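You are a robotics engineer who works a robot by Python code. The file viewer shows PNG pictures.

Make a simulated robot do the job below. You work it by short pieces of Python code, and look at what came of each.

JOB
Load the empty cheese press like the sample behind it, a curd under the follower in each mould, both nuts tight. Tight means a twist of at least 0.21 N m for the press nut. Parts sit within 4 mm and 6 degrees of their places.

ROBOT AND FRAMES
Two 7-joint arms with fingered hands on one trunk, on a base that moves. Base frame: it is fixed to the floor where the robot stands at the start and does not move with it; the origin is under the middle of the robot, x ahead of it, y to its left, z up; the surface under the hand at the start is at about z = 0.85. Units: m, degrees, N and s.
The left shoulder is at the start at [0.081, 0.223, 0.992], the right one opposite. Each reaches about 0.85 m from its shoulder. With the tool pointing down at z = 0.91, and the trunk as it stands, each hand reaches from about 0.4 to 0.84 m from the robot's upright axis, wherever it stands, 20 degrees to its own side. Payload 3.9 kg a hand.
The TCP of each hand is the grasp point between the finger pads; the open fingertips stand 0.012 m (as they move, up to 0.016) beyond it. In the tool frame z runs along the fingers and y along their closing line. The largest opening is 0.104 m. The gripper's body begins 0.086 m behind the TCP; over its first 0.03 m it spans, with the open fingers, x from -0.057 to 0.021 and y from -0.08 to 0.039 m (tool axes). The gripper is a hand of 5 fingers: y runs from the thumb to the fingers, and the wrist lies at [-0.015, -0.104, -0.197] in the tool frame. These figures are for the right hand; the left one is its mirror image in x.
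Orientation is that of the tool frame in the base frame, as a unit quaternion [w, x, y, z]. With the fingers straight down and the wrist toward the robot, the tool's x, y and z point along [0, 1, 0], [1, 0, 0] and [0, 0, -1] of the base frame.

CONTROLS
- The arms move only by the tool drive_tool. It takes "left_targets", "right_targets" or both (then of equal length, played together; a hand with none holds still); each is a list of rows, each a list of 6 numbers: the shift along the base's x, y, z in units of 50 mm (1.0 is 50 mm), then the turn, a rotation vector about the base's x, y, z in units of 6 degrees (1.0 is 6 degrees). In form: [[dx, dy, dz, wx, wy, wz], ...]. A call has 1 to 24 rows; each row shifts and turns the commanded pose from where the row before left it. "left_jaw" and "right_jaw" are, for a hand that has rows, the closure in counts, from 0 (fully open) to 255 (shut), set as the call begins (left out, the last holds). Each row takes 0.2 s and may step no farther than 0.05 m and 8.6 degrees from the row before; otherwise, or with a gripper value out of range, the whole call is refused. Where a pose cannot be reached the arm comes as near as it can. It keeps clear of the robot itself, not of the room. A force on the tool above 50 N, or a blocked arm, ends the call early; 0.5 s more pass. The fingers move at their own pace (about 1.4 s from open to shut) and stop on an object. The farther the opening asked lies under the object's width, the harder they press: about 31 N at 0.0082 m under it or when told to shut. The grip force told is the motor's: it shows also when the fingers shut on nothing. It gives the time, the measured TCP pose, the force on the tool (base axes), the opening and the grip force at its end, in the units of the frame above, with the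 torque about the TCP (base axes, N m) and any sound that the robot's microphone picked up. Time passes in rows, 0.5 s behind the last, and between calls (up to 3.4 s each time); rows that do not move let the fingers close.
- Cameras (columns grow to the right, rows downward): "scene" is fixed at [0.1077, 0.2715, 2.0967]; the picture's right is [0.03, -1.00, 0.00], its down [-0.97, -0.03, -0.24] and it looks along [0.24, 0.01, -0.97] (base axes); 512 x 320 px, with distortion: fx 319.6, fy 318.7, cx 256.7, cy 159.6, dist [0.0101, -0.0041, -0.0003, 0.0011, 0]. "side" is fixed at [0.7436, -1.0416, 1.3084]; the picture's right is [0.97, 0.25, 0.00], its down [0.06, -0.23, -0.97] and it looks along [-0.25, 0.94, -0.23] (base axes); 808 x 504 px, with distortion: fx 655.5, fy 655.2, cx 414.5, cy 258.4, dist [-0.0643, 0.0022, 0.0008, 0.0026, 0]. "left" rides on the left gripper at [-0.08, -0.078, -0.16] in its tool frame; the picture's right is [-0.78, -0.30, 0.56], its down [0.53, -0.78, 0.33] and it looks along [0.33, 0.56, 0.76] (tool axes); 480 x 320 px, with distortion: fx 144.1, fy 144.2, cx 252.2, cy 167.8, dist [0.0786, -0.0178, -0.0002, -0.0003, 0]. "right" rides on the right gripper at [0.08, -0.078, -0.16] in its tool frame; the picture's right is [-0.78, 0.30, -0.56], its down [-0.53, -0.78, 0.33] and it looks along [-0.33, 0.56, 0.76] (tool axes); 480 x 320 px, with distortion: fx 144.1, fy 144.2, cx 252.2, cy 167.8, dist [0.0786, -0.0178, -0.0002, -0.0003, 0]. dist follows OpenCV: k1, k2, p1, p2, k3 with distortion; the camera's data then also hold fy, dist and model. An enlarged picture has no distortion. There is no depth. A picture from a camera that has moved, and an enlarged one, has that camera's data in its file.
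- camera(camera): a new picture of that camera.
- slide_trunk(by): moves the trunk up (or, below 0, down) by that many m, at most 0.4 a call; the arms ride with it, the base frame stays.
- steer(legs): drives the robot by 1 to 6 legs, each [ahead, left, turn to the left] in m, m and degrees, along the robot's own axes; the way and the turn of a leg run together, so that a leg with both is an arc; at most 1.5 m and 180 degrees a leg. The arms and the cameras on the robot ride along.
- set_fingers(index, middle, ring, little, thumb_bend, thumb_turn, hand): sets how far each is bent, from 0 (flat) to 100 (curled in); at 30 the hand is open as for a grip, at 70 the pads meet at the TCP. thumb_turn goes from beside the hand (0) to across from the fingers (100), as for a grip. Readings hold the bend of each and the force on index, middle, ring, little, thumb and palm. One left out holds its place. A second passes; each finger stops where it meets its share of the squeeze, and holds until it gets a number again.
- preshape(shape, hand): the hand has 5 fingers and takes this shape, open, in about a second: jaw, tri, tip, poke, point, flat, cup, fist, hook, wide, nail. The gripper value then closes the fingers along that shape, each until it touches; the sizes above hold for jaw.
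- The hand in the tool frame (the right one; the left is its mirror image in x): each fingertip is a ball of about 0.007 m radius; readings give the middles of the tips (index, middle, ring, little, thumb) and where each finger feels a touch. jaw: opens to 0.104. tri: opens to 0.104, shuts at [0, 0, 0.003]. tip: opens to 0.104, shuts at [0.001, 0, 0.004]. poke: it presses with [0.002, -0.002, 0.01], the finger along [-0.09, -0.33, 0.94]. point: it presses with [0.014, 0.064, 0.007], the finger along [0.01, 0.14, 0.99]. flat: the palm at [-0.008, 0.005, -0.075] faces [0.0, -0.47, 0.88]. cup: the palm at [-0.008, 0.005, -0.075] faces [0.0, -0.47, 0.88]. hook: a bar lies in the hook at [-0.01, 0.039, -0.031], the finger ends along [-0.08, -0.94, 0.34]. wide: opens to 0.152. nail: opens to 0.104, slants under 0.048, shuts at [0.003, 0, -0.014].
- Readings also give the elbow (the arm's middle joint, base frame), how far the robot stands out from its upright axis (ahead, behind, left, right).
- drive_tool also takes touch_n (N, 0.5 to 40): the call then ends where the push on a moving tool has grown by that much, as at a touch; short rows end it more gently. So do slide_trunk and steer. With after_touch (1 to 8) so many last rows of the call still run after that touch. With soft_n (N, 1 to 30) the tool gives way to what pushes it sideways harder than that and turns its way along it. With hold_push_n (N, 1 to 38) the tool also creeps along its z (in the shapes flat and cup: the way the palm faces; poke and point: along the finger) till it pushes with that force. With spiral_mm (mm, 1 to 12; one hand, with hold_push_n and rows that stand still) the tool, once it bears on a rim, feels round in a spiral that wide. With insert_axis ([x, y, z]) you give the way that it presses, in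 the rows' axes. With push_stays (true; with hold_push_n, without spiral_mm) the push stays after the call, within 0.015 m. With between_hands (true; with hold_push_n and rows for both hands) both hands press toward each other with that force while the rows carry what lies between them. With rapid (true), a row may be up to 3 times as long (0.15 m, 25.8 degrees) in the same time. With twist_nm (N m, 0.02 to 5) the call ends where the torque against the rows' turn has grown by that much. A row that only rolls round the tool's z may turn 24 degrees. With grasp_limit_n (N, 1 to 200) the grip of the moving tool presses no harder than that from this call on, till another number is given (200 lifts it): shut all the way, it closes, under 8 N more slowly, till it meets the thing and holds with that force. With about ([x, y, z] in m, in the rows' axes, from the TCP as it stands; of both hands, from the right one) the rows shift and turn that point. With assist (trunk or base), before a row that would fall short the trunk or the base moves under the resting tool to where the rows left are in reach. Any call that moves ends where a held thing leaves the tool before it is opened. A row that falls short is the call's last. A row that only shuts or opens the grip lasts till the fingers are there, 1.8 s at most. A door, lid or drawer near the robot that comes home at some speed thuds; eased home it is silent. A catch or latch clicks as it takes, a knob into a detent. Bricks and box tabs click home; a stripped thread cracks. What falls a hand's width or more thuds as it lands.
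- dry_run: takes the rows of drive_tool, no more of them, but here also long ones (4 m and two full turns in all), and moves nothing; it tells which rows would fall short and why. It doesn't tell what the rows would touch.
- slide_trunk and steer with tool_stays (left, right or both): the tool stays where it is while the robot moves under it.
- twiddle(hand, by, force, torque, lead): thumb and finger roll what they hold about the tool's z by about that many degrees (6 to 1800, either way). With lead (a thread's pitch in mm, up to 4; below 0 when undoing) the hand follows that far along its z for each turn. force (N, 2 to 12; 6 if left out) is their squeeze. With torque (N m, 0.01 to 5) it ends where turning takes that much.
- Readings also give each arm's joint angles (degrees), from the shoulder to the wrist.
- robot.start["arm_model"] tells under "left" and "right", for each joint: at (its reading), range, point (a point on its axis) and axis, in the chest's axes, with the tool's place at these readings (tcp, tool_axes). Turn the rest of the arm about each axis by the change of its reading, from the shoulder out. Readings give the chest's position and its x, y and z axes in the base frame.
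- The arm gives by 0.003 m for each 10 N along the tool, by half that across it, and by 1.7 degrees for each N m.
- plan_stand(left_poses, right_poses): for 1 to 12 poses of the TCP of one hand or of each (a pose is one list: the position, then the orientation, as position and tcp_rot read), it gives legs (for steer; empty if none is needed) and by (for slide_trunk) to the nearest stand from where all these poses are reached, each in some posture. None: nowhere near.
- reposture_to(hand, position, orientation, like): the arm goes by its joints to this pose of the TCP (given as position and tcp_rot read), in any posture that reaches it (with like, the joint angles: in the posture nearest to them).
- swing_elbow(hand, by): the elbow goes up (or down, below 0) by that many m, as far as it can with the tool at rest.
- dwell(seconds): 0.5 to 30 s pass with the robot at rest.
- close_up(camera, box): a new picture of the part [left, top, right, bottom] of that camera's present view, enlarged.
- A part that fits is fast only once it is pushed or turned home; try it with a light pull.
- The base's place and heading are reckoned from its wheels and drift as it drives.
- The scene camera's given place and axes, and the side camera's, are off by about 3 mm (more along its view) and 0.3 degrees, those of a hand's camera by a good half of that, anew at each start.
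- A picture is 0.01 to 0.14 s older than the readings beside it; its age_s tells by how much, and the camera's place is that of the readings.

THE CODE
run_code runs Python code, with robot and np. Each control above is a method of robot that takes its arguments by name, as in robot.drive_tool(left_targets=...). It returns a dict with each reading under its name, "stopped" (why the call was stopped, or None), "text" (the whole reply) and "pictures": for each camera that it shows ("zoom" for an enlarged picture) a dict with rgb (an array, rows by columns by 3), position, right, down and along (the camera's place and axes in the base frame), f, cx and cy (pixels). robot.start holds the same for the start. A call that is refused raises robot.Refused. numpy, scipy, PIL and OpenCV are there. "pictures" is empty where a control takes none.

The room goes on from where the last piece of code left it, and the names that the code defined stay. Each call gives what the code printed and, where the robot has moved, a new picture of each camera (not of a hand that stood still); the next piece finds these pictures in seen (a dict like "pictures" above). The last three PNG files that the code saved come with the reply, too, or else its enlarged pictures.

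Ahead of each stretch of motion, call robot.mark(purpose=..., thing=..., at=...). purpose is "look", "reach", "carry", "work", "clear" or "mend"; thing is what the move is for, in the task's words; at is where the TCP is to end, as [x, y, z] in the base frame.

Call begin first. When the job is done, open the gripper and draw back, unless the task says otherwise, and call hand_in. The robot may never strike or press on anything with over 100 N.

Request:
begin()

```text
The code runs in /workdir/runs/start0.
time_s: 0.0
left_position: [0.4713, 0.3892, 1.1685]
left_tcp_rot: [0.001, 0.707, 0.707, 0.001]
left_contact_force: [-0.7, 0.2, 0.8]
left_ft_torque: [-0.01, -0.01, -0.02]
left_grip_width: 0.1037
left_grasp_force: 0.0
left_shape: jaw
left_bend: [30.0, 30.0, 30.0, 30.0, 30.0, 97.0]
left_finger forces: [0.0, 0.0, 0.1, 0.0, 0.1, 0.0]
left_fingertips: [[-0.0061, 0.0577, 0.0027], [0.0116, 0.0593, 0.0033], [0.0285, 0.0595, -0.0005], [0.0429, 0.0571, -0.019], [-0.0002, -0.0592, 0.002]]
left_joint angles: [139.2, 57.3, -62.3, 81.5, 84.5, -115.3, 22.6]
left_elbow: [0.2324, 0.4894, 1.1115]
right_position: [0.3694, -0.0235, 1.1642]
right_tcp_rot: [-0.001, 0.707, 0.707, -0.001]
right_contact_force: [0.1, 0.8, 0.1]
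right_ft_torque: [-0.02, -0.03, -0.04]
right_grip_width: 0.1034
right_grasp_force: 0.0
right_shape: jaw
right_bend: [30.0, 30.0, 30.0, 30.0, 30.0, 97.0]
right_finger forces: [0.0, 0.1, 0.0, 0.1, 0.0, 0.0]
right_fingertips: [[0.0066, 0.058, 0.0034], [-0.0113, 0.0591, 0.0036], [-0.0281, 0.0587, -0.0001], [-0.0431, 0.0562, -0.0189], [0.0003, -0.0596, 0.0019]]
right_joint angles: [149.7, 18.1, -66.0, 96.2, 101.7, -115.2, 82.5]
right_elbow: [0.2956, -0.3055, 1.2241]
trunk travel left (down, up): [-0.125, 0.266]
robot x, y, heading: [0.0007, 0.001, -0.1]
stands out: [0.547, 0.439, 0.562, 0.376]
chest position: [0.0443, 0.0017, 1.0025]
chest axes: [[0.9681, -0.0004, -0.2505], [0.0, 1.0, -0.0015], [0.2505, 0.0015, 0.9681]]
at 0 s; pictures: scene, right, left, side
```

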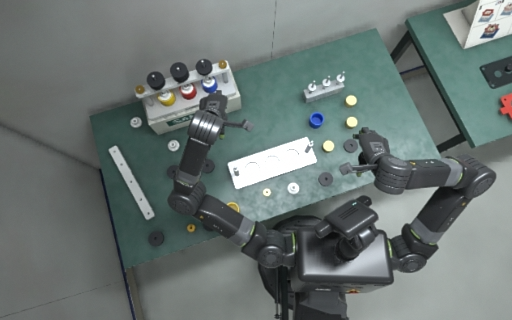

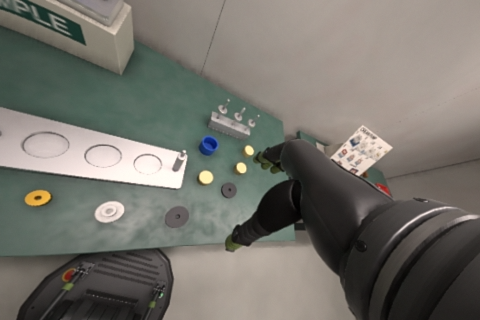

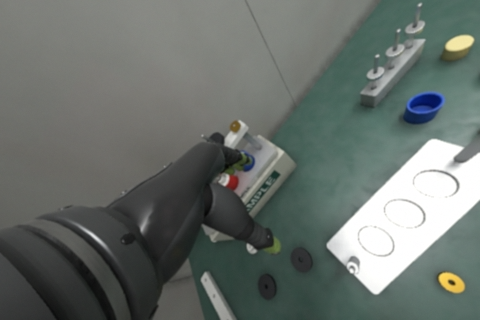

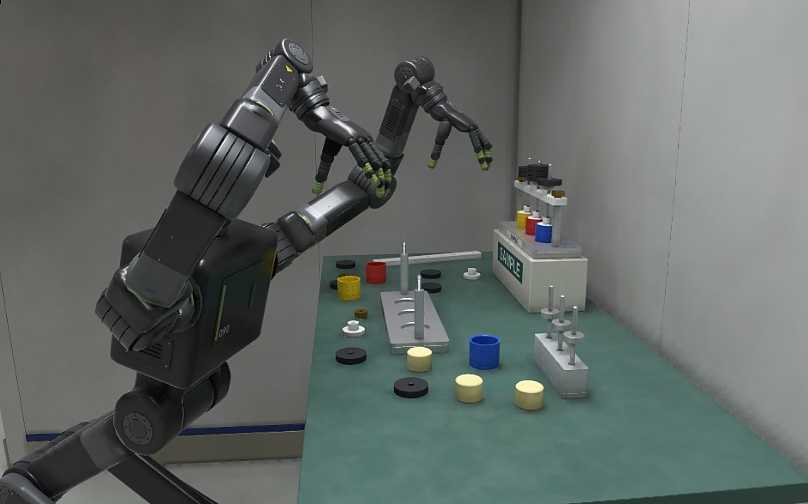

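```python
from PIL import Image
import cv2
def show(r,name):
    p=r['pictures']; k=list(p)[0]
    Image.fromarray(p[k]['rgb']).save(name); return p[k]
z1=robot.close_up(camera='side',box=[490,140,610,260]); 
print(z1['text']); print({k:v for k,v in z1['pictures']['zoom'].items() if k!='rgb'}, z1['pictures']['zoom']['rgb'].shape)
z2=robot.close_up(camera='side',box=[320,230,500,410])
z3=robot.close_up(camera='scene',box=[125,45,255,140])
print(robot.start.keys())
print(robot.start['arm_model'])
```

```text
4.19 times; it has an f, cx and cy of its own
{'position': array([ 0.7436, -1.0416,  1.3084]), 'right': array([0.9674, 0.2534, 0.    ]), 'down': array([ 0.0593, -0.2265, -0.9722]), 'along': array([-0.2464,  0.9405, -0.2341]), 'f': 2746.1, 'cx': -165.9, 'cy': 499.7, 'age_s': 0.103} (507, 808, 3)
dict_keys(['stopped', 'text', 'time_s', 'left_position', 'left_tcp_rot', 'left_contact_force', 'left_ft_torque', 'left_grip_width', 'left_grasp_force', 'left_shape', 'left_bend', 'left_finger forces', 'left_fingertips', 'left_joint angles', 'left_elbow', 'right_position', 'right_tcp_rot', 'right_contact_force', 'right_ft_torque', 'right_grip_width', 'right_grasp_force', 'right_shape', 'right_bend', 'right_finger forces', 'right_fingertips', 'right_joint angles', 'right_elbow', 'trunk travel left (down, up)', 'robot x, y, heading', 'stands out', 'chest position', 'chest axes', 'pictures', 'arm_model'])
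{'left': {'at': [139.16, 57.35, -62.3, 81.53, 84.51, -115.28, 22.61], 'range': [[-66.0, 170.0], [-23.0, 147.0], [-147.0, 147.0], [2.0, 144.0], [-164.0, 164.0], [-115.0, 115.0], [-172.0, 172.0]], 'point': [[0.038, 0.152, 0.0005], [0.038, 0.2215, 0.0006], [0.0726, 0.3042, 0.0409], [0.156, 0.4876, 0.1523], [0.1804, 0.4718, 0.2468], [0.2184, 0.3999, 0.4356], [0.2615, 0.4, 0.4014]], 'axis': [[0.0004, -1.0, -0.0015], [-0.7577, -0.0013, 0.6526], [-0.3518, -0.8415, -0.4101], [0.9264, -0.25, -0.2816], [-0.1848, 0.3498, -0.9184], [-0.238, -0.9226, -0.3035], [-0.7834, -0.0024, 0.6216]], 'slides': [False, False, False, False, False, False, False], 'tcp': [0.3691, 0.3855, 0.2709], 'tool_axes': [[-0.001, 1.0, 0.0026], [0.9678, 0.0003, 0.2515], [0.2515, 0.0028, -0.9678]]}, 'right': {'at': [149.68, 18.12, -65.96, 96.23, 101.73, -115.21, 82.48], 'range': [[-66.0, 170.0], [-23.0, 147.0], [-147.0, 147.0], [2.0, 144.0], [-164.0, 164.0], [-115.0, 115.0], [-172.0, 172.0]], 'point': [[0.0382, -0.1551, 0.0001], [0.0382, -0.2246, 0.0], [0.0852, -0.2553, 0.0806], [0.1908, -0.3095, 0.2779], [0.1746, -0.2271, 0.33], [0.1212, -0.0429, 0.4041], [0.1642, -0.0428, 0.3698]], 'axis': [[0.0004, -1.0, -0.0015], [0.8641, 0.0011, -0.5033], [0.4785, -0.3121, 0.8208], [-0.8528, -0.388, 0.3496], [-0.2601, 0.8959, 0.36], [0.6168, -0.1327, 0.7758], [0.7829, 0.0018, -0.6221]], 'slides': [False, False, False, False, False, False, False], 'tcp': [0.2717, -0.0274, 0.2394], 'tool_axes': [[-0.0003, 1.0, 0.0025], [0.968, -0.0004, 0.2508], [0.2508, 0.0025, -0.968]]}}
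at 0 s; pictures: 002_zoom.png, 003_zoom.png, 004_zoom.png
```

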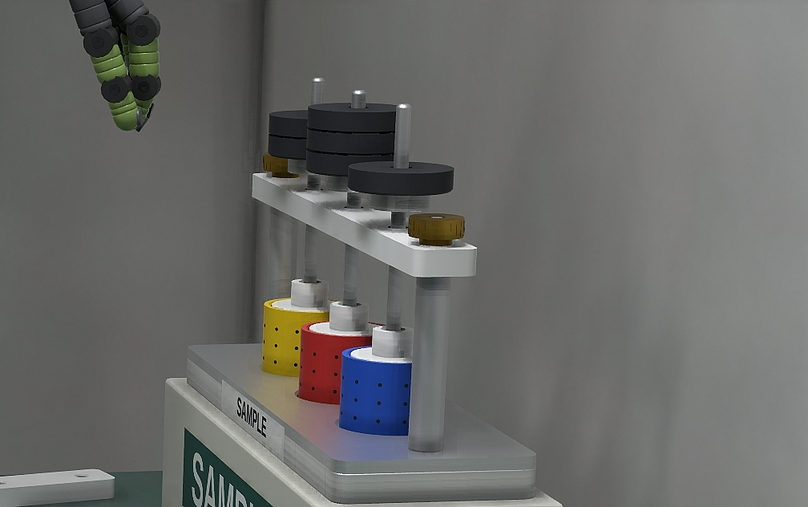

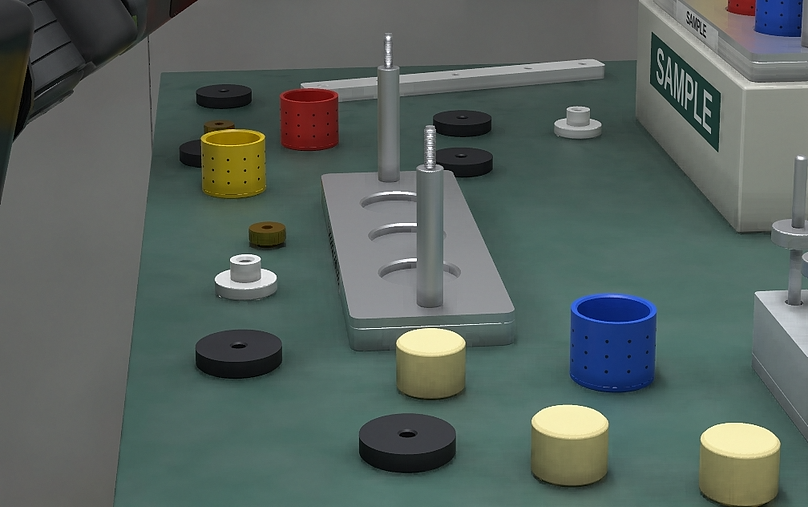

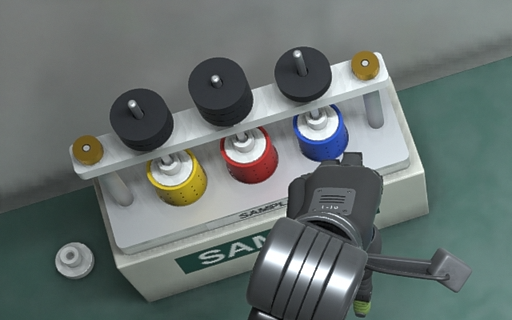

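```python
Z={}
def zoom(cam,box,name=None,save=True):
    r=robot.close_up(camera=cam,box=list(box)); p=r['pictures']['zoom']
    if name:
        Z[name]=p
        if save: Image.fromarray(p['rgb']).save(name+'.png')
    return p
zoom('scene',[90,110,240,255],'sL')
zoom('scene',[215,125,345,210],'sM')
zoom('scene',[290,60,390,195],'sR')
```

```text
at 0 s; pictures: sL.png, sM.png, sR.png
```

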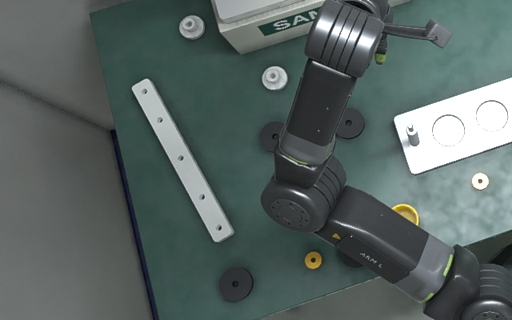

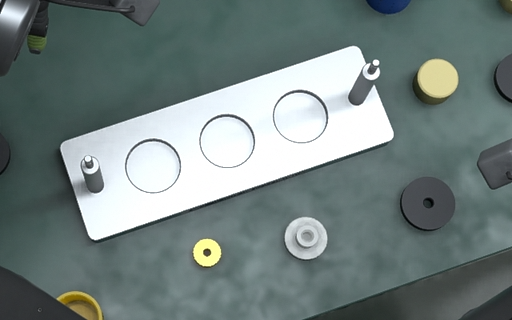

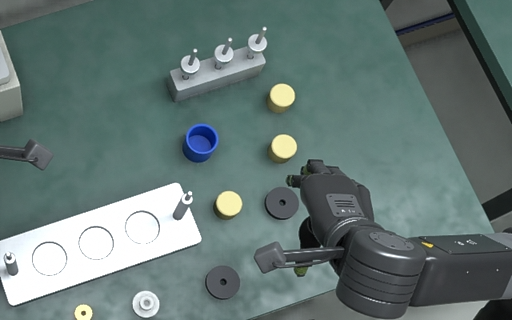

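```python
zoom('side',[500,275,610,410],'dRack')
zoom('side',[500,150,580,225],'dSam')
zoom('side',[325,238,445,325],'dL')
```

```text
at 0 s; pictures: dRack.png, dSam.png, dL.png
```

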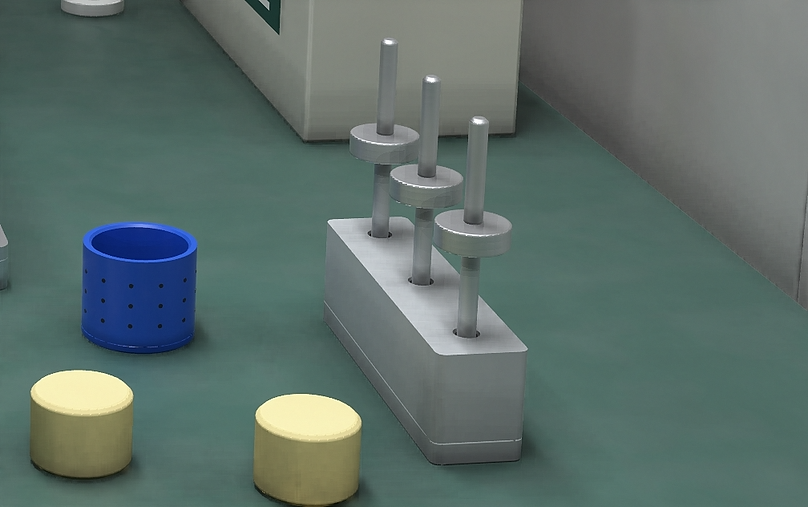

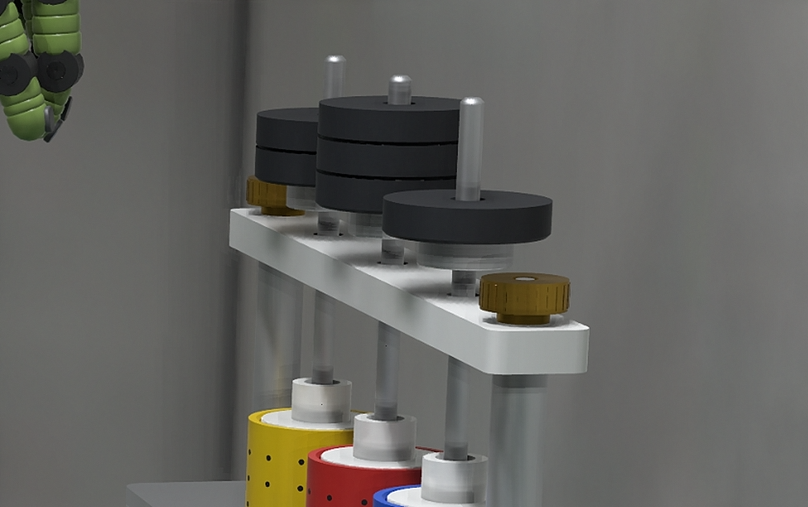

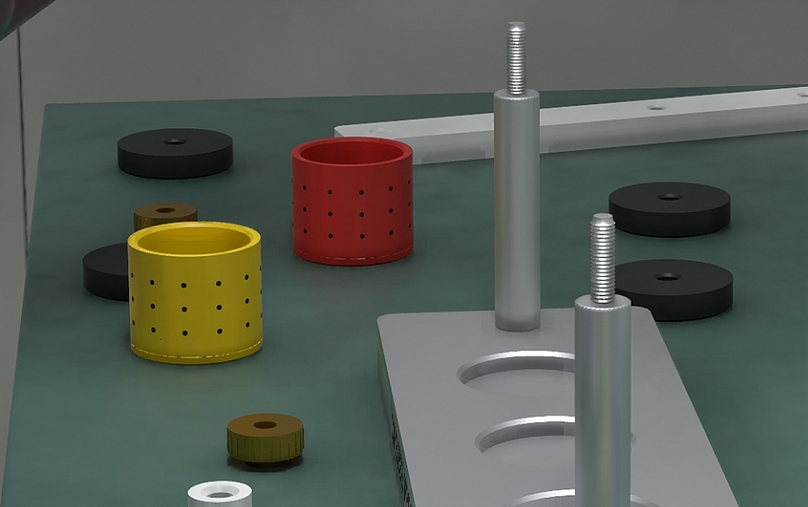

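```python
def ray(p,u,v):
    d=np.array(p['right'])*(u-p['cx'])/p['f']+np.array(p['down'])*(v-p['cy'])/p['f']+np.array(p['along'])
    return np.array(p['position']),d/np.linalg.norm(d)
def onz(p,u,v,z):
    o,d=ray(p,u,v); return o+d*(z-o[2])/d[2]
def proj(p,X):
    X=np.asarray(X,float)-np.array(p['position'])
    z=X@np.array(p['along'])
    return np.stack([p['cx']+p['f']*(X@np.array(p['right']))/z,p['cy']+p['f']*(X@np.array(p['down']))/z],-1)
def tri(*obs):
    A=np.zeros((3,3));b=np.zeros(3);rs=[]
    for p,u,v in obs:
        o,d=ray(p,u,v);M=np.eye(3)-np.outer(d,d);A+=M;b+=M@o;rs.append((o,M))
    X=np.linalg.solve(A,b)
    return X,[round(float(np.linalg.norm(M@(X-o))),4) for o,M in rs]
def mosaic(cam,box,tile):
    l,t,r,b=box; tw,th=tile; ps=[]
    for y in np.arange(t,b,th-4):
        for x in np.arange(l,r,tw-4):
            ps.append(zoom(cam,[int(x),int(y),int(x+tw),int(y+th)]))
    f=ps[0]['f']
    x0=min(-p['cx']*f/p['f'] for p in ps); y0=min(-p['cy']*f/p['f'] for p in ps)
    x1=max((p['rgb'].shape[1]-p['cx'])*f/p['f'] for p in ps); y1=max((p['rgb'].shape[0]-p['cy'])*f/p['f'] for p in ps)
    W,H=int(x1-x0),int(y1-y0)
    acc=np.zeros((H,W,3),np.float32);w=np.zeros((H,W),np.float32)
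    for p in ps:
        s=f/p['f'];M=np.array([[s,0,-p['cx']*s-x0],[0,s,-p['cy']*s-y0]])
        m=np.zeros(p['rgb'].shape[:2],np.float32);m[2:-2,2:-2]=1
        ww=cv2.warpAffine(m,M,(W,H));acc+=cv2.warpAffine(p['rgb'].astype(np.float32),M,(W,H))*ww[...,None];w+=ww
    q=dict(ps[0]);q.update(rgb=(acc/np.maximum(w,1e-3)[...,None]).clip(0,255).astype(np.uint8),f=f,cx=-x0,cy=-y0)
    return q
SC=mosaic('scene',[95,50,370,250],(85,53))
SD=mosaic('side',[320,145,600,400],(134,84))
print(SC['rgb'].shape,SD['rgb'].shape,SC['f'],SD['f'])
Image.fromarray(SC['rgb']).save('SC.png');Image.fromarray(SD['rgb']).save('SD.png')
```

```text
(1503, 1974, 3) (1976, 2402, 3) 1926.5 3928.9
at 0 s; pictures: SC.png
```

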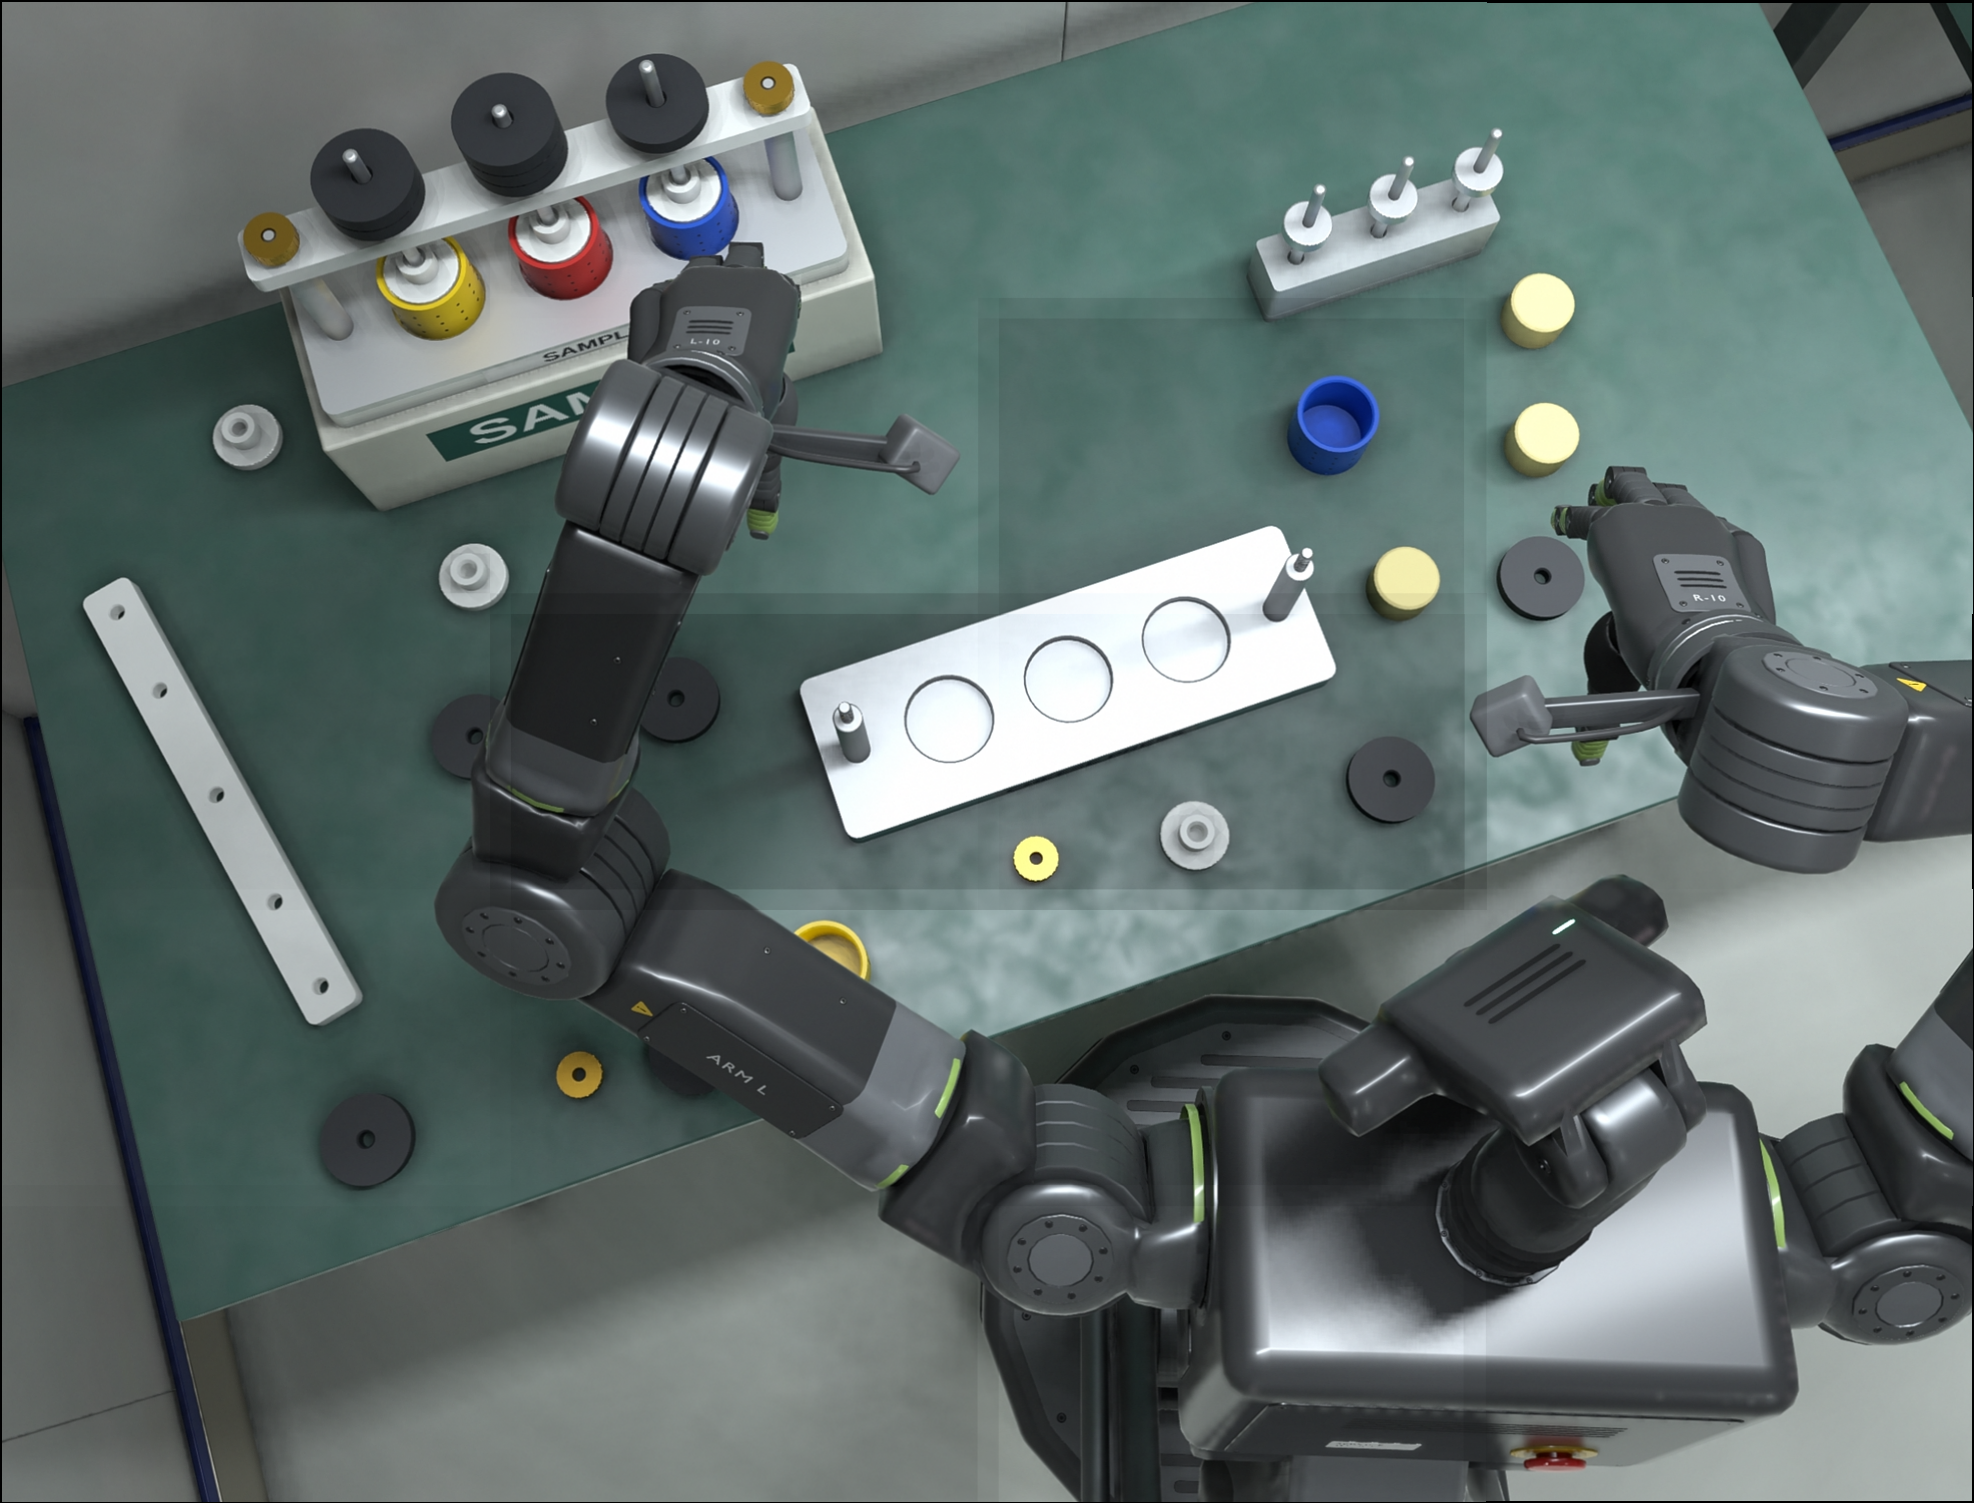

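View /workdir/runs/start0/SD.png

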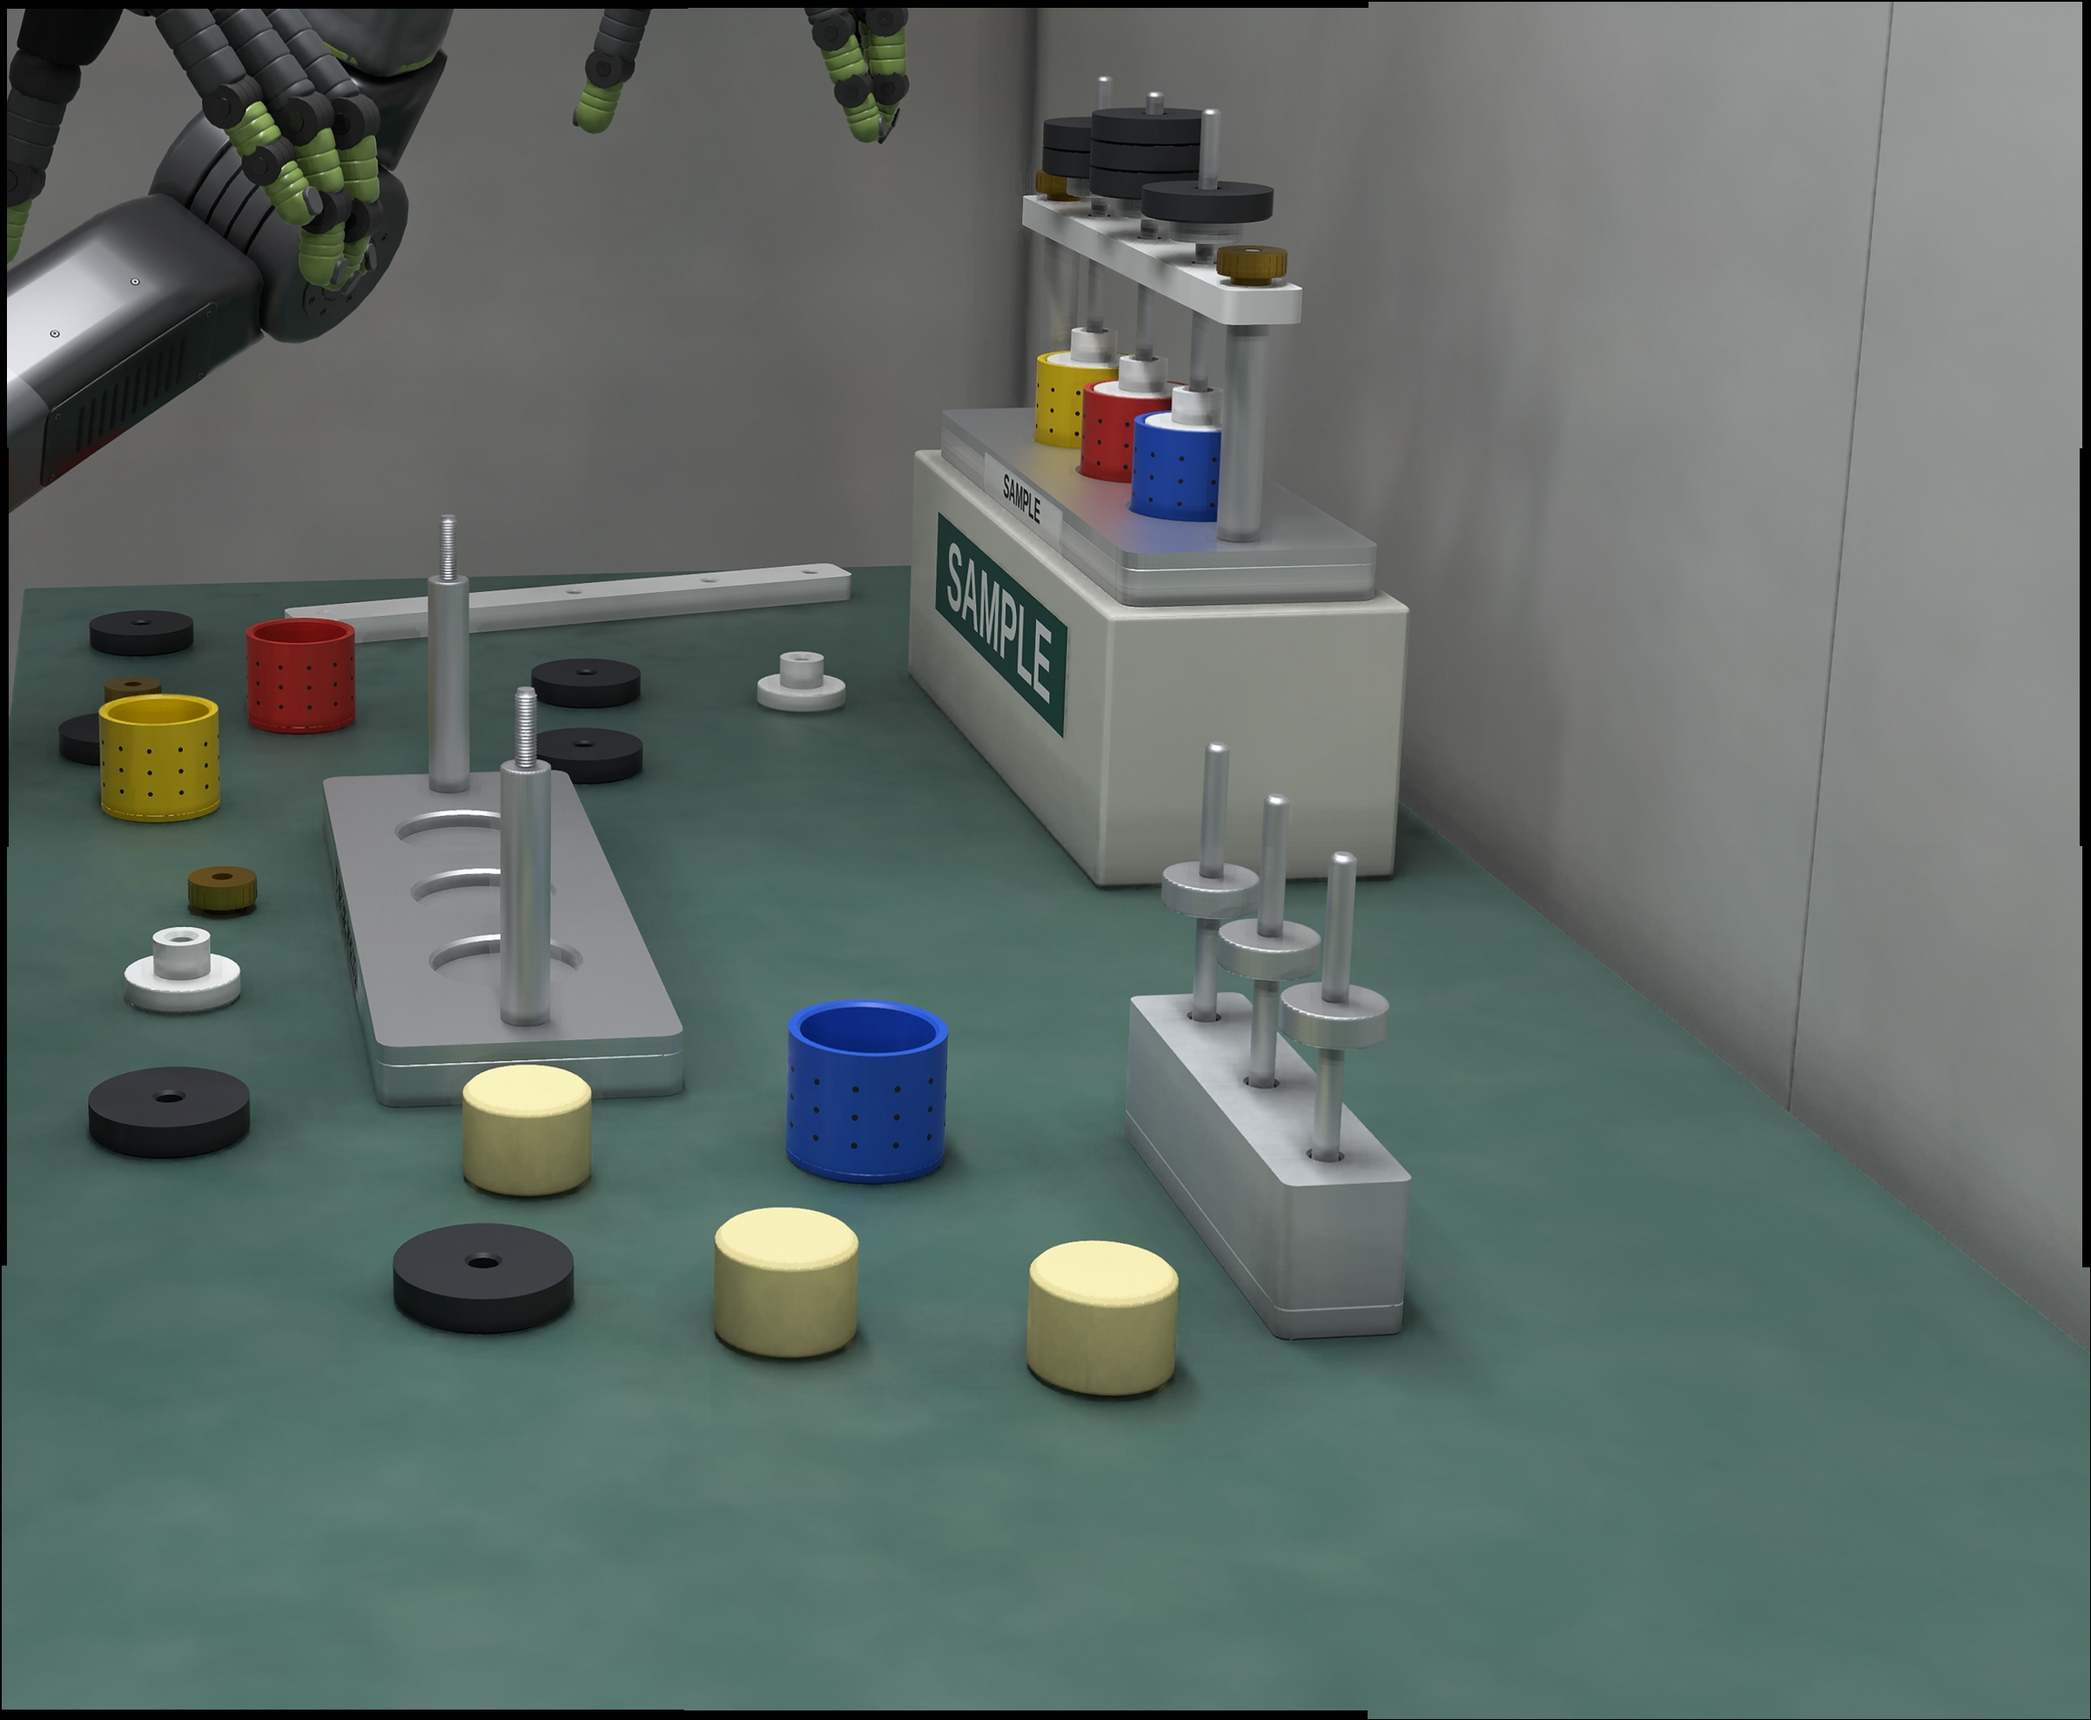

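```python
np.set_printoptions(precision=4,suppress=True,linewidth=160)
k=2402/2110
C={'postL':((845,707),(452,521)),'postR':((1307,553),(531,696)),
'postLsh':((848,717),(452,585)),'postRsh':((1300,568),(531,772)),
'postLb':((857,750),(453,795)),'postRb':((1277,608),(530,1028)),
'pl1':((1320,189),(1228,752)),'pl2':((1408.5,161),(1290,804)),'pl3':((1496.5,133),(1356,863)),
'fl1':((1308,222.5),(1222,884)),'fl2':((1393.5,196),(1282,943)),'fl3':((1478.5,169),(1347,1009)),
'hole1':((1296,257),(1215,1026)),'hole2':((1379,231),(1273,1093)),'hole3':((1461,205),(1337,1166)),
'blue':((1338,414),(876,1038)),'curd1':((1407,577),(532,1098)),'curd2':((1547,434),(794,1247)),'curd3':((1542.5,303),(1114,1282)),
'w1':((1391,778),(171,1106)),'w2':((1542.5,576),(488,1272)),'w3':((676,698),(589,750)),'w4':((474,735),(591,678)),'w5':((366.5,1139),(143,628)),
'fol1':((1197,831),(183,944)),'fol2':((467,569),(809,662)),'nut1':((1036,858.5),(224,884)),'nut2':((579,1074.5),(134,690)),
'yellow':((829,959),(160,715)),
'bar0':((117,611),(817,577)),'bar1':((159,689.5),(715,586)),'bar2':((216,794),(579,597)),
'recL':((949,718),(468,838)),'recM':((1068,678.5),(488,899)),'recR':((1186,639),(510,967)),
'snutR':((768,83),(1264,253)),'splR':((646,65),(1222,112)),'splM':((499,110),(1166,95)),'splL':((349,155),(1116,78))}
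P0={}
for n,(a,b) in C.items():
    X,e=tri((SC,*a),(SD,b[0]*k,b[1]*k));P0[n]=X;print(n,X,e)
```

```text
postL [0.3523 0.356  0.997 ] [0.001, 0.001]
postR [0.4561 0.0852 0.9963] [0.0011, 0.0011]
postLsh [0.3523 0.3561 0.9687] [0.0008, 0.0008]
postRsh [0.4557 0.085  0.9687] [0.0017, 0.0017]
postLb [0.3517 0.3564 0.874 ] [0.0014, 0.0014]
postRb [0.4562 0.0845 0.8739] [0.0011, 0.0011]
pl1 [0.6954 0.075  0.996 ] [0.0011, 0.0011]
pl2 [0.7171 0.0192 0.996 ] [0.0015, 0.0015]
pl3 [ 0.7385 -0.0369  0.9958] [0.0013, 0.0013]
fl1 [0.6955 0.075  0.9505] [0.0012, 0.0012]
fl2 [0.7169 0.019  0.9503] [0.0016, 0.0016]
fl3 [ 0.7383 -0.037   0.9502] [0.0015, 0.0015]
hole1 [0.6955 0.0747 0.9006] [0.0013, 0.0013]
hole2 [0.7169 0.0183 0.9003] [0.0014, 0.0014]
hole3 [ 0.7381 -0.0377  0.9004] [0.0015, 0.0015]
blue [0.5854 0.0469 0.896 ] [0.0014, 0.0014]
curd1 [0.4782 0.0003 0.8818] [0.0012, 0.0012]
curd2 [ 0.5823 -0.0955  0.8814] [0.0021, 0.0021]
curd3 [ 0.6771 -0.0961  0.8813] [0.0018, 0.0018]
w1 [0.3473 0.0092 0.8624] [0.0013, 0.0013]
w2 [ 0.4881 -0.0944  0.8623] [0.0015, 0.0015]
w3 [0.3844 0.4776 0.8634] [0.0013, 0.0013]
w4 [0.3549 0.6077 0.8634] [0.001, 0.001]
w5 [0.0973 0.6497 0.8634] [0.0013, 0.0013]
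fol1 [0.3061 0.1364 0.875 ] [0.0012, 0.0012]
fol2 [0.4642 0.6198 0.8758] [0.0012, 0.0012]
nut1 [0.2865 0.2387 0.865 ] [0.0014, 0.0014]
nut2 [0.1409 0.5207 0.8652] [0.0013, 0.0013]
yellow [0.2139 0.3652 0.8987] [0.0003, 0.0003]
bar0 [0.4295 0.8515 0.8659] [0.0006, 0.0006]
bar1 [0.3774 0.8166 0.8654] [0.0007, 0.0007]
bar2 [0.3097 0.7702 0.8656] [0.0009, 0.0009]
recL [0.3748 0.2977 0.8739] [0.0012, 0.0012]
recM [0.4039 0.2211 0.874 ] [0.0013, 0.0013]
recR [0.433  0.1443 0.8743] [0.0012, 0.0012]
snutR [0.6858 0.4086 1.117 ] [0.0008, 0.0008]
splR [0.6633 0.4674 1.169 ] [0.0004, 0.0004]
splM [0.6341 0.544  1.1689] [0.0006, 0.0006]
splL [0.6049 0.621  1.1694] [0.0009, 0.0009]
at 0 s; pictures: none, as the robot has not moved
```

```python
from scipy.spatial.transform import Rotation as Rot
from scipy.optimize import least_squares
AM=robot.start['arm_model']
def rotm(a,t):
    K=np.array([[0,-a[2],a[1]],[a[2],0,-a[0]],[-a[1],a[0],0]]);return np.eye(3)+np.sin(t)*K+(1-np.cos(t))*K@K
def fk(h,q,full=False):
    m=AM[h];R=np.eye(3);t=np.zeros(3);ps=[];ax=[]
    for i in range(7):
        a=np.array(m['axis'][i]);a/=np.linalg.norm(a);p=np.array(m['point'][i])
        ps.append(R@p+t);ax.append(R@a)
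        Ri=rotm(a,np.radians(q[i]-m['at'][i]));t=t+R@(p-Ri@p);R=R@Ri
    P=R@np.array(m['tcp'])+t;T=R@np.array(m['tool_axes']).T
    return (P,T,np.array(ps),np.array(ax)) if full else (P,T)
def q2R(q): return Rot.from_quat([q[1],q[2],q[3],q[0]]).as_matrix()
def R2q(R):
    q=Rot.from_matrix(R).as_quat();return [float(q[3]),float(q[0]),float(q[1]),float(q[2])]
S=robot.start
Cp=np.array(S['chest position']);CA=np.array(S['chest axes'])
for h in ['left','right']:
    P,T=fk(h,S[h+'_joint angles'])
    print(h,Cp+CA.T@P,Cp+CA@P,S[h+'_position']);print(CA.T@T)
def Rdown(yaw):
    c,s=np.cos(np.radians(yaw)),np.sin(np.radians(yaw))
    return np.array([[-s,c,0],[c,s,0],[0,0,-1.]]).T
# hidden parts
for n,(u,v,z) in {'red':(303.5,636,0.8965),'w6':(113,737,0.863),'yellow':(160,715,0.8965)}.items(): print(n,onz(SD,u*k,v*k,z))
print('fol3',onz(SC,239,427,0.8755),'bar3',onz(SC,274,901,.8655),'bar4',onz(SC,320,985,.8655),'w6',onz(SC,692,1050,0.863))
print('table',[onz(SC,*p,0.851) for p in [(180,1322),(1680,800),(3,560),(1760,3),(1970,430),(3,385),(1250,3)]])
print('box',[onz(SC,*p,0.851) for p in [(384,511),(883,352)]],[onz(SC,*p,0.971) for p in [(330,452),(878,280),(815,115)]])
```

```text
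left [0.4695 0.3872 1.1721] [0.3334 0.3866 1.3581] [0.4713, 0.3892, 1.1685]
[[ 0.      0.9999  0.0013]
 [ 1.     -0.0001  0.0016]
 [ 0.0016  0.0013 -0.9999]]
right [ 0.3675 -0.0253  1.1663] [ 0.2475 -0.026   1.3024] [0.3694, -0.0235, 1.1642]
[[ 0.0012  0.9999  0.0007]
 [ 1.     -0.0013  0.0011]
 [ 0.0011  0.0007 -0.9999]]
red [0.2286 0.5297 0.8965]
w6 [0.1602 0.4449 0.863 ]
yellow [0.2114 0.3729 0.8965]
fol3 [0.5573 0.7828 0.8755] bar3 [0.2411 0.7239 0.8655] bar4 [0.1893 0.6884 0.8655] w6 [0.1572 0.4509 0.863 ]
table [array([-0.0167,  0.7554,  0.851 ]), array([ 0.3401, -0.1825,  0.851 ]), array([0.4658, 0.9402, 0.851 ]), array([ 0.9312, -0.2725,  0.851 ]), array([ 0.6049, -0.3955,  0.851 ]), array([0.5914, 0.9599, 0.851 ]), array([0.9185, 0.0987, 0.851 ])]
box [array([0.5092, 0.6869, 0.851 ]), array([0.6367, 0.3533, 0.851 ])] [array([0.5077, 0.6844, 0.971 ]), array([0.6346, 0.3508, 0.971 ]), array([0.7489, 0.397 , 0.971 ])]
at 0 s; pictures: none, as the robot has not moved
```

```python
def ik(h,P,R,q0,cp,ca,margin=0,iters=60,reg=0.0):
    # P,R in base frame; ca rows = chest axes
    Pc=ca@(np.array(P)-cp);Rc=ca@R
    rg=np.array(AM[h]['range']);lo=rg[:,0]+margin;hi=rg[:,1]-margin
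    q=np.clip(np.array(q0,float),lo,hi)
    for it in range(iters):
        p,T,ps,ax=fk(h,q,True)
        e=np.r_[Pc-p,0.25*Rot.from_matrix(Rc@T.T).as_rotvec()]
        if np.linalg.norm(e)<3e-4: break
        J=np.vstack([np.cross(ax,p-ps).T,0.25*ax.T])
        free=np.ones(7,bool)
        for _ in range(3):
            Jf=J*free
            dq=np.degrees(Jf.T@np.linalg.solve(Jf@Jf.T+4e-4*np.eye(6),e))
            bad=((q<=lo+1e-6)&(dq<0))|((q>=hi-1e-6)&(dq>0))
            if not bad.any():break
            free&=~bad
        m=np.abs(dq).max()
        if m>15:dq*=15/m
        q=np.clip(q+dq,lo,hi)
    return q,np.linalg.norm(e)
import time
t=time.time()
for dh in [0,0.13,0.26]:
  for z in [0.865,1.10]:
    print('dh',dh,'z',z,' cols y=-0.3..0.7 (left hand), cell: yaw range')
    for x in [0.3,0.4,0.5,0.6,0.7,0.8]:
        row=''
        for y in np.arange(-0.2,0.71,0.15):
            ok=[]
            for yaw in range(-90,121,30):
                q,e=ik('left',[x,y,z],Rdown(yaw),S['left_joint angles'],Cp+[0,0,dh],CA,margin=2,iters=25)
                if e<1e-3: ok.append(yaw)
            row+=('%4d..%4d '%(min(ok),max(ok)) if ok else '    --     ')
        print(x,row)
print(time.time()-t)
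```

```text
dh 0 z 0.865  cols y=-0.3..0.7 (left hand), cell: yaw range
0.3  -90.. -30  -90..  60  -90..  60  -90.. -90  -90.. -30  -90..  90  -30.. 120 
0.4  -90..   0  -90..  90  -90.. 120  -90..  90  -90.. 120  -90..  60  -30.. 120 
0.5  -90..   0  -90..  90  -90.. 120  -90.. 120  -90.. 120  -90.. 120    0.. 120 
0.6  -90..   0  -90..  60  -90.. 120  -90.. 120  -90.. 120  -30.. 120   30..  90 
0.7     --      -60..  30  -60..  60  -60..  90  -30..  90    0..  60     --     
0.8     --         --        0..   0    0..  30     --         --         --     
dh 0 z 1.1  cols y=-0.3..0.7 (left hand), cell: yaw range
0.3  -90..   0  -90..  30  -90..  30  -90..   0  -30.. -30     --         --     
0.4  -90..   0  -90..  30  -90..  30  -90..  30  -90..   0  -30..  30    0.. 120 
0.5  -90.. -30  -90..  60  -90..  90  -90..  90  -90..  60  -30..  90   30..  90 
0.6     --      -60..  30  -90..  60  -90..  90  -60..  90    0..  90     --     
0.7     --         --      -30..  30  -30..  30    0..  30     --         --     
0.8     --         --         --         --         --         --         --     
dh 0.13 z 0.865  cols y=-0.3..0.7 (left hand), cell: yaw range
0.3  -90.. -30  -90..  30     --      -90.. -90  -90.. -30  -90.. 120  -90.. 120 
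0.4  -90..   0  -90..  60  -90..  90  -90..  60  -90.. 120  -90.. 120  -30.. 120 
0.5  -90..   0  -90..  90  -90..  90  -90..  90  -90.. 120  -90.. 120    0.. 120 
0.6  -90..   0  -90..  60  -90.. 120  -90.. 120  -90.. 120  -30.. 120   30..  90 
0.7     --      -60..  30  -60..  60  -60..  90  -30..  90    0..  60     --     
0.8     --         --        0..   0    0..  30     --         --         --     
dh 0.13 z 1.1  cols y=-0.3..0.7 (left hand), cell: yaw range
0.3  -90..   0  -90..  90  -90..  60  -90.. -60  -90..  30  -90..  60  -30..  60 
0.4  -90..   0  -90..  90  -90.. 120  -90.. 120  -90..  30  -60..  60  -30.. 120 
0.5  -90..   0  -90..  90  -90.. 120  -90.. 120  -90.. 120  -60.. 120    0.. 120 
0.6  -60.. -30  -90..  60  -90..  90  -90..  90  -90.. 120  -30.. 120   30..  60 
0.7     --      -60..   0  -60..  60  -60..  60  -30..  90   30..  60     --     
0.8     --         --         --         --         --         --         --     
dh 0.26 z 0.865  cols y=-0.3..0.7 (left hand), cell: yaw range
0.3  -90..   0  -90..  30  -90..  30  -90..  60  -90..  90  -90.. 120  -60.. 120 
0.4  -90..   0  -90..  60  -90..  60  -90..  90  -90.. 120  -90.. 120  -30.. 120 
0.5  -90..   0  -90..  90  -90..  90  -90..  90  -90.. 120  -60.. 120    0.. 120 
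0.6  -60.. -30  -90..  60  -90.. 120  -90.. 120  -60.. 120  -30..  90   60..  60 
0.7     --      -30..   0  -60..  60  -60..  60  -30..  60   30..  30     --     
0.8     --         --         --         --         --         --         --     
dh 0.26 z 1.1  cols y=-0.3..0.7 (left hand), cell: yaw range
0.3  -90.. -30  -90..  60   60..  60  -90.. -90  -90.. -30  -90..  90  -60.. 120 
0.4  -90..   0  -90..  90  -90..  90  -90..  90  -90.. 120  -90..  90  -30.. 120 
0.5  -90..   0  -90..  90  -90.. 120  -90.. 120  -90.. 120  -90.. 120    0.. 120 
0.6  -90..   0  -90..  60  -90.. 120  -90.. 120  -90.. 120  -30.. 120   30..  90 
0.7     --      -60..  30  -60..  60  -60..  90  -30..  90    0..  60     --     
0.8     --         --        0..   0    0..  30     --         --         --     
8.3834707736969
at 0 s; pictures: none, as the robot has not moved
```

```python
HR0=mosaic('right',[0,90,290,260],(80,53))
HL0=mosaic('left',[230,0,400,300],(80,53))
print(HR0['rgb'].shape,HR0['f'],HL0['rgb'].shape,HL0['f'])
print({k_:v for k_,v in HR0.items() if k_!='rgb'})
Image.fromarray(HR0['rgb']).save('HR0.png')
```

```text
Traceback (most recent call last):
  File "code8", line 3, in <module>
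    HL0=mosaic('left',[230,0,400,300],(80,53))
  File "code4", line 21, in mosaic
    ps.append(zoom(cam,[int(x),int(y),int(x+tw),int(y+th)]))
              ~~~~^^^^^^^^^^^^^^^^^^^^^^^^^^^^^^^^^^^^^^^^^
  File "code2", line 4, in zoom
    r=robot.close_up(camera=cam,box=list(box)); p=r['pictures']['zoom']
Refused: 347 is not a number from 0 to 320
at 0 s; pictures: 074_zoom.png, 075_zoom.png, 076_zoom.png
```

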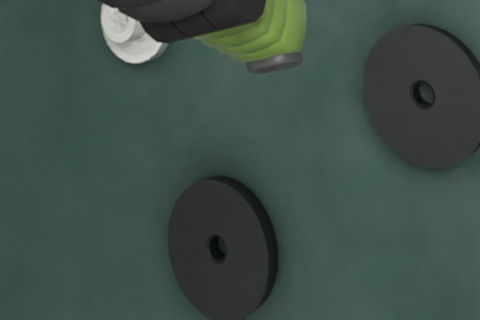

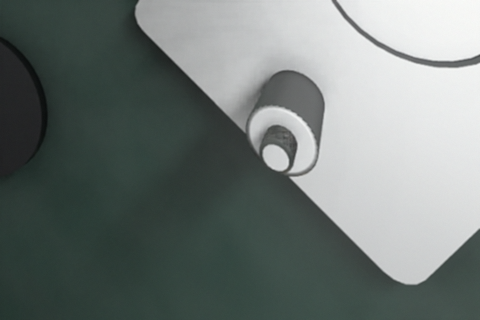

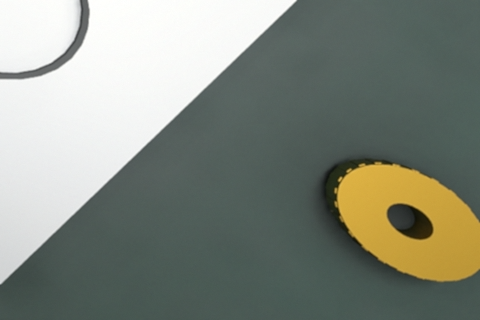

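```python
SZ={'scene':(512,320,85,53),'side':(808,504,134,84),'left':(480,320,80,53),'right':(480,320,80,53)}
def mosaic(cam,box,tile=None):
    Wc,Hc,tw,th=SZ[cam]
    l,t,r,b=box; l=max(0,l);t=max(0,t);r=min(Wc,r);b=min(Hc,b);ps=[]
    def st(a,b_,w,M):
        n=max(1,int(np.ceil((b_-a-w)/(w-6)))+1)
        s=np.linspace(a,b_-w,n) if n>1 else [(a+b_-w)/2]
        return [int(np.clip(x,0,M-w)) for x in s]
    for y in st(t,b,th,Hc):
        for x in st(l,r,tw,Wc):
            ps.append(zoom(cam,[x,y,x+tw,y+th]))
    f=max(p['f'] for p in ps)
    x0=min(-p['cx']*f/p['f'] for p in ps); y0=min(-p['cy']*f/p['f'] for p in ps)
    x1=max((p['rgb'].shape[1]-p['cx'])*f/p['f'] for p in ps); y1=max((p['rgb'].shape[0]-p['cy'])*f/p['f'] for p in ps)
    W,H=int(x1-x0),int(y1-y0)
    acc=np.zeros((H,W,3),np.float32);w=np.zeros((H,W),np.float32)
    for p in ps:
        s=f/p['f'];M=np.array([[s,0,-p['cx']*s-x0],[0,s,-p['cy']*s-y0]])
        m=np.zeros(p['rgb'].shape[:2],np.uint8);m[2:-2,2:-2]=1
        m=np.minimum(cv2.distanceTransform(m,cv2.DIST_L2,3),30).astype(np.float32)
        ww=cv2.warpAffine(m,M,(W,H));acc+=cv2.warpAffine(p['rgb'].astype(np.float32),M,(W,H))*ww[...,None];w+=ww
    q=dict(ps[0]);q.update(rgb=(acc/np.maximum(w,1e-3)[...,None]).clip(0,255).astype(np.uint8),f=f,cx=-x0,cy=-y0,cam=cam)
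    return q
HR0=mosaic('right',[0,90,290,260])
HL0=mosaic('left',[230,0,480,310])
SC['cam']='scene';SD['cam']='side'
print(HR0['rgb'].shape,HR0['f'],HL0['rgb'].shape,HL0['f'])
Image.fromarray(HR0['rgb']).save('HR0.png');Image.fromarray(HL0['rgb']).save('HL0.png')
```

```text
(1086, 1764, 3) 935.7 (1904, 1532, 3) 930.8
at 0 s; pictures: HR0.png, HL0.png
```

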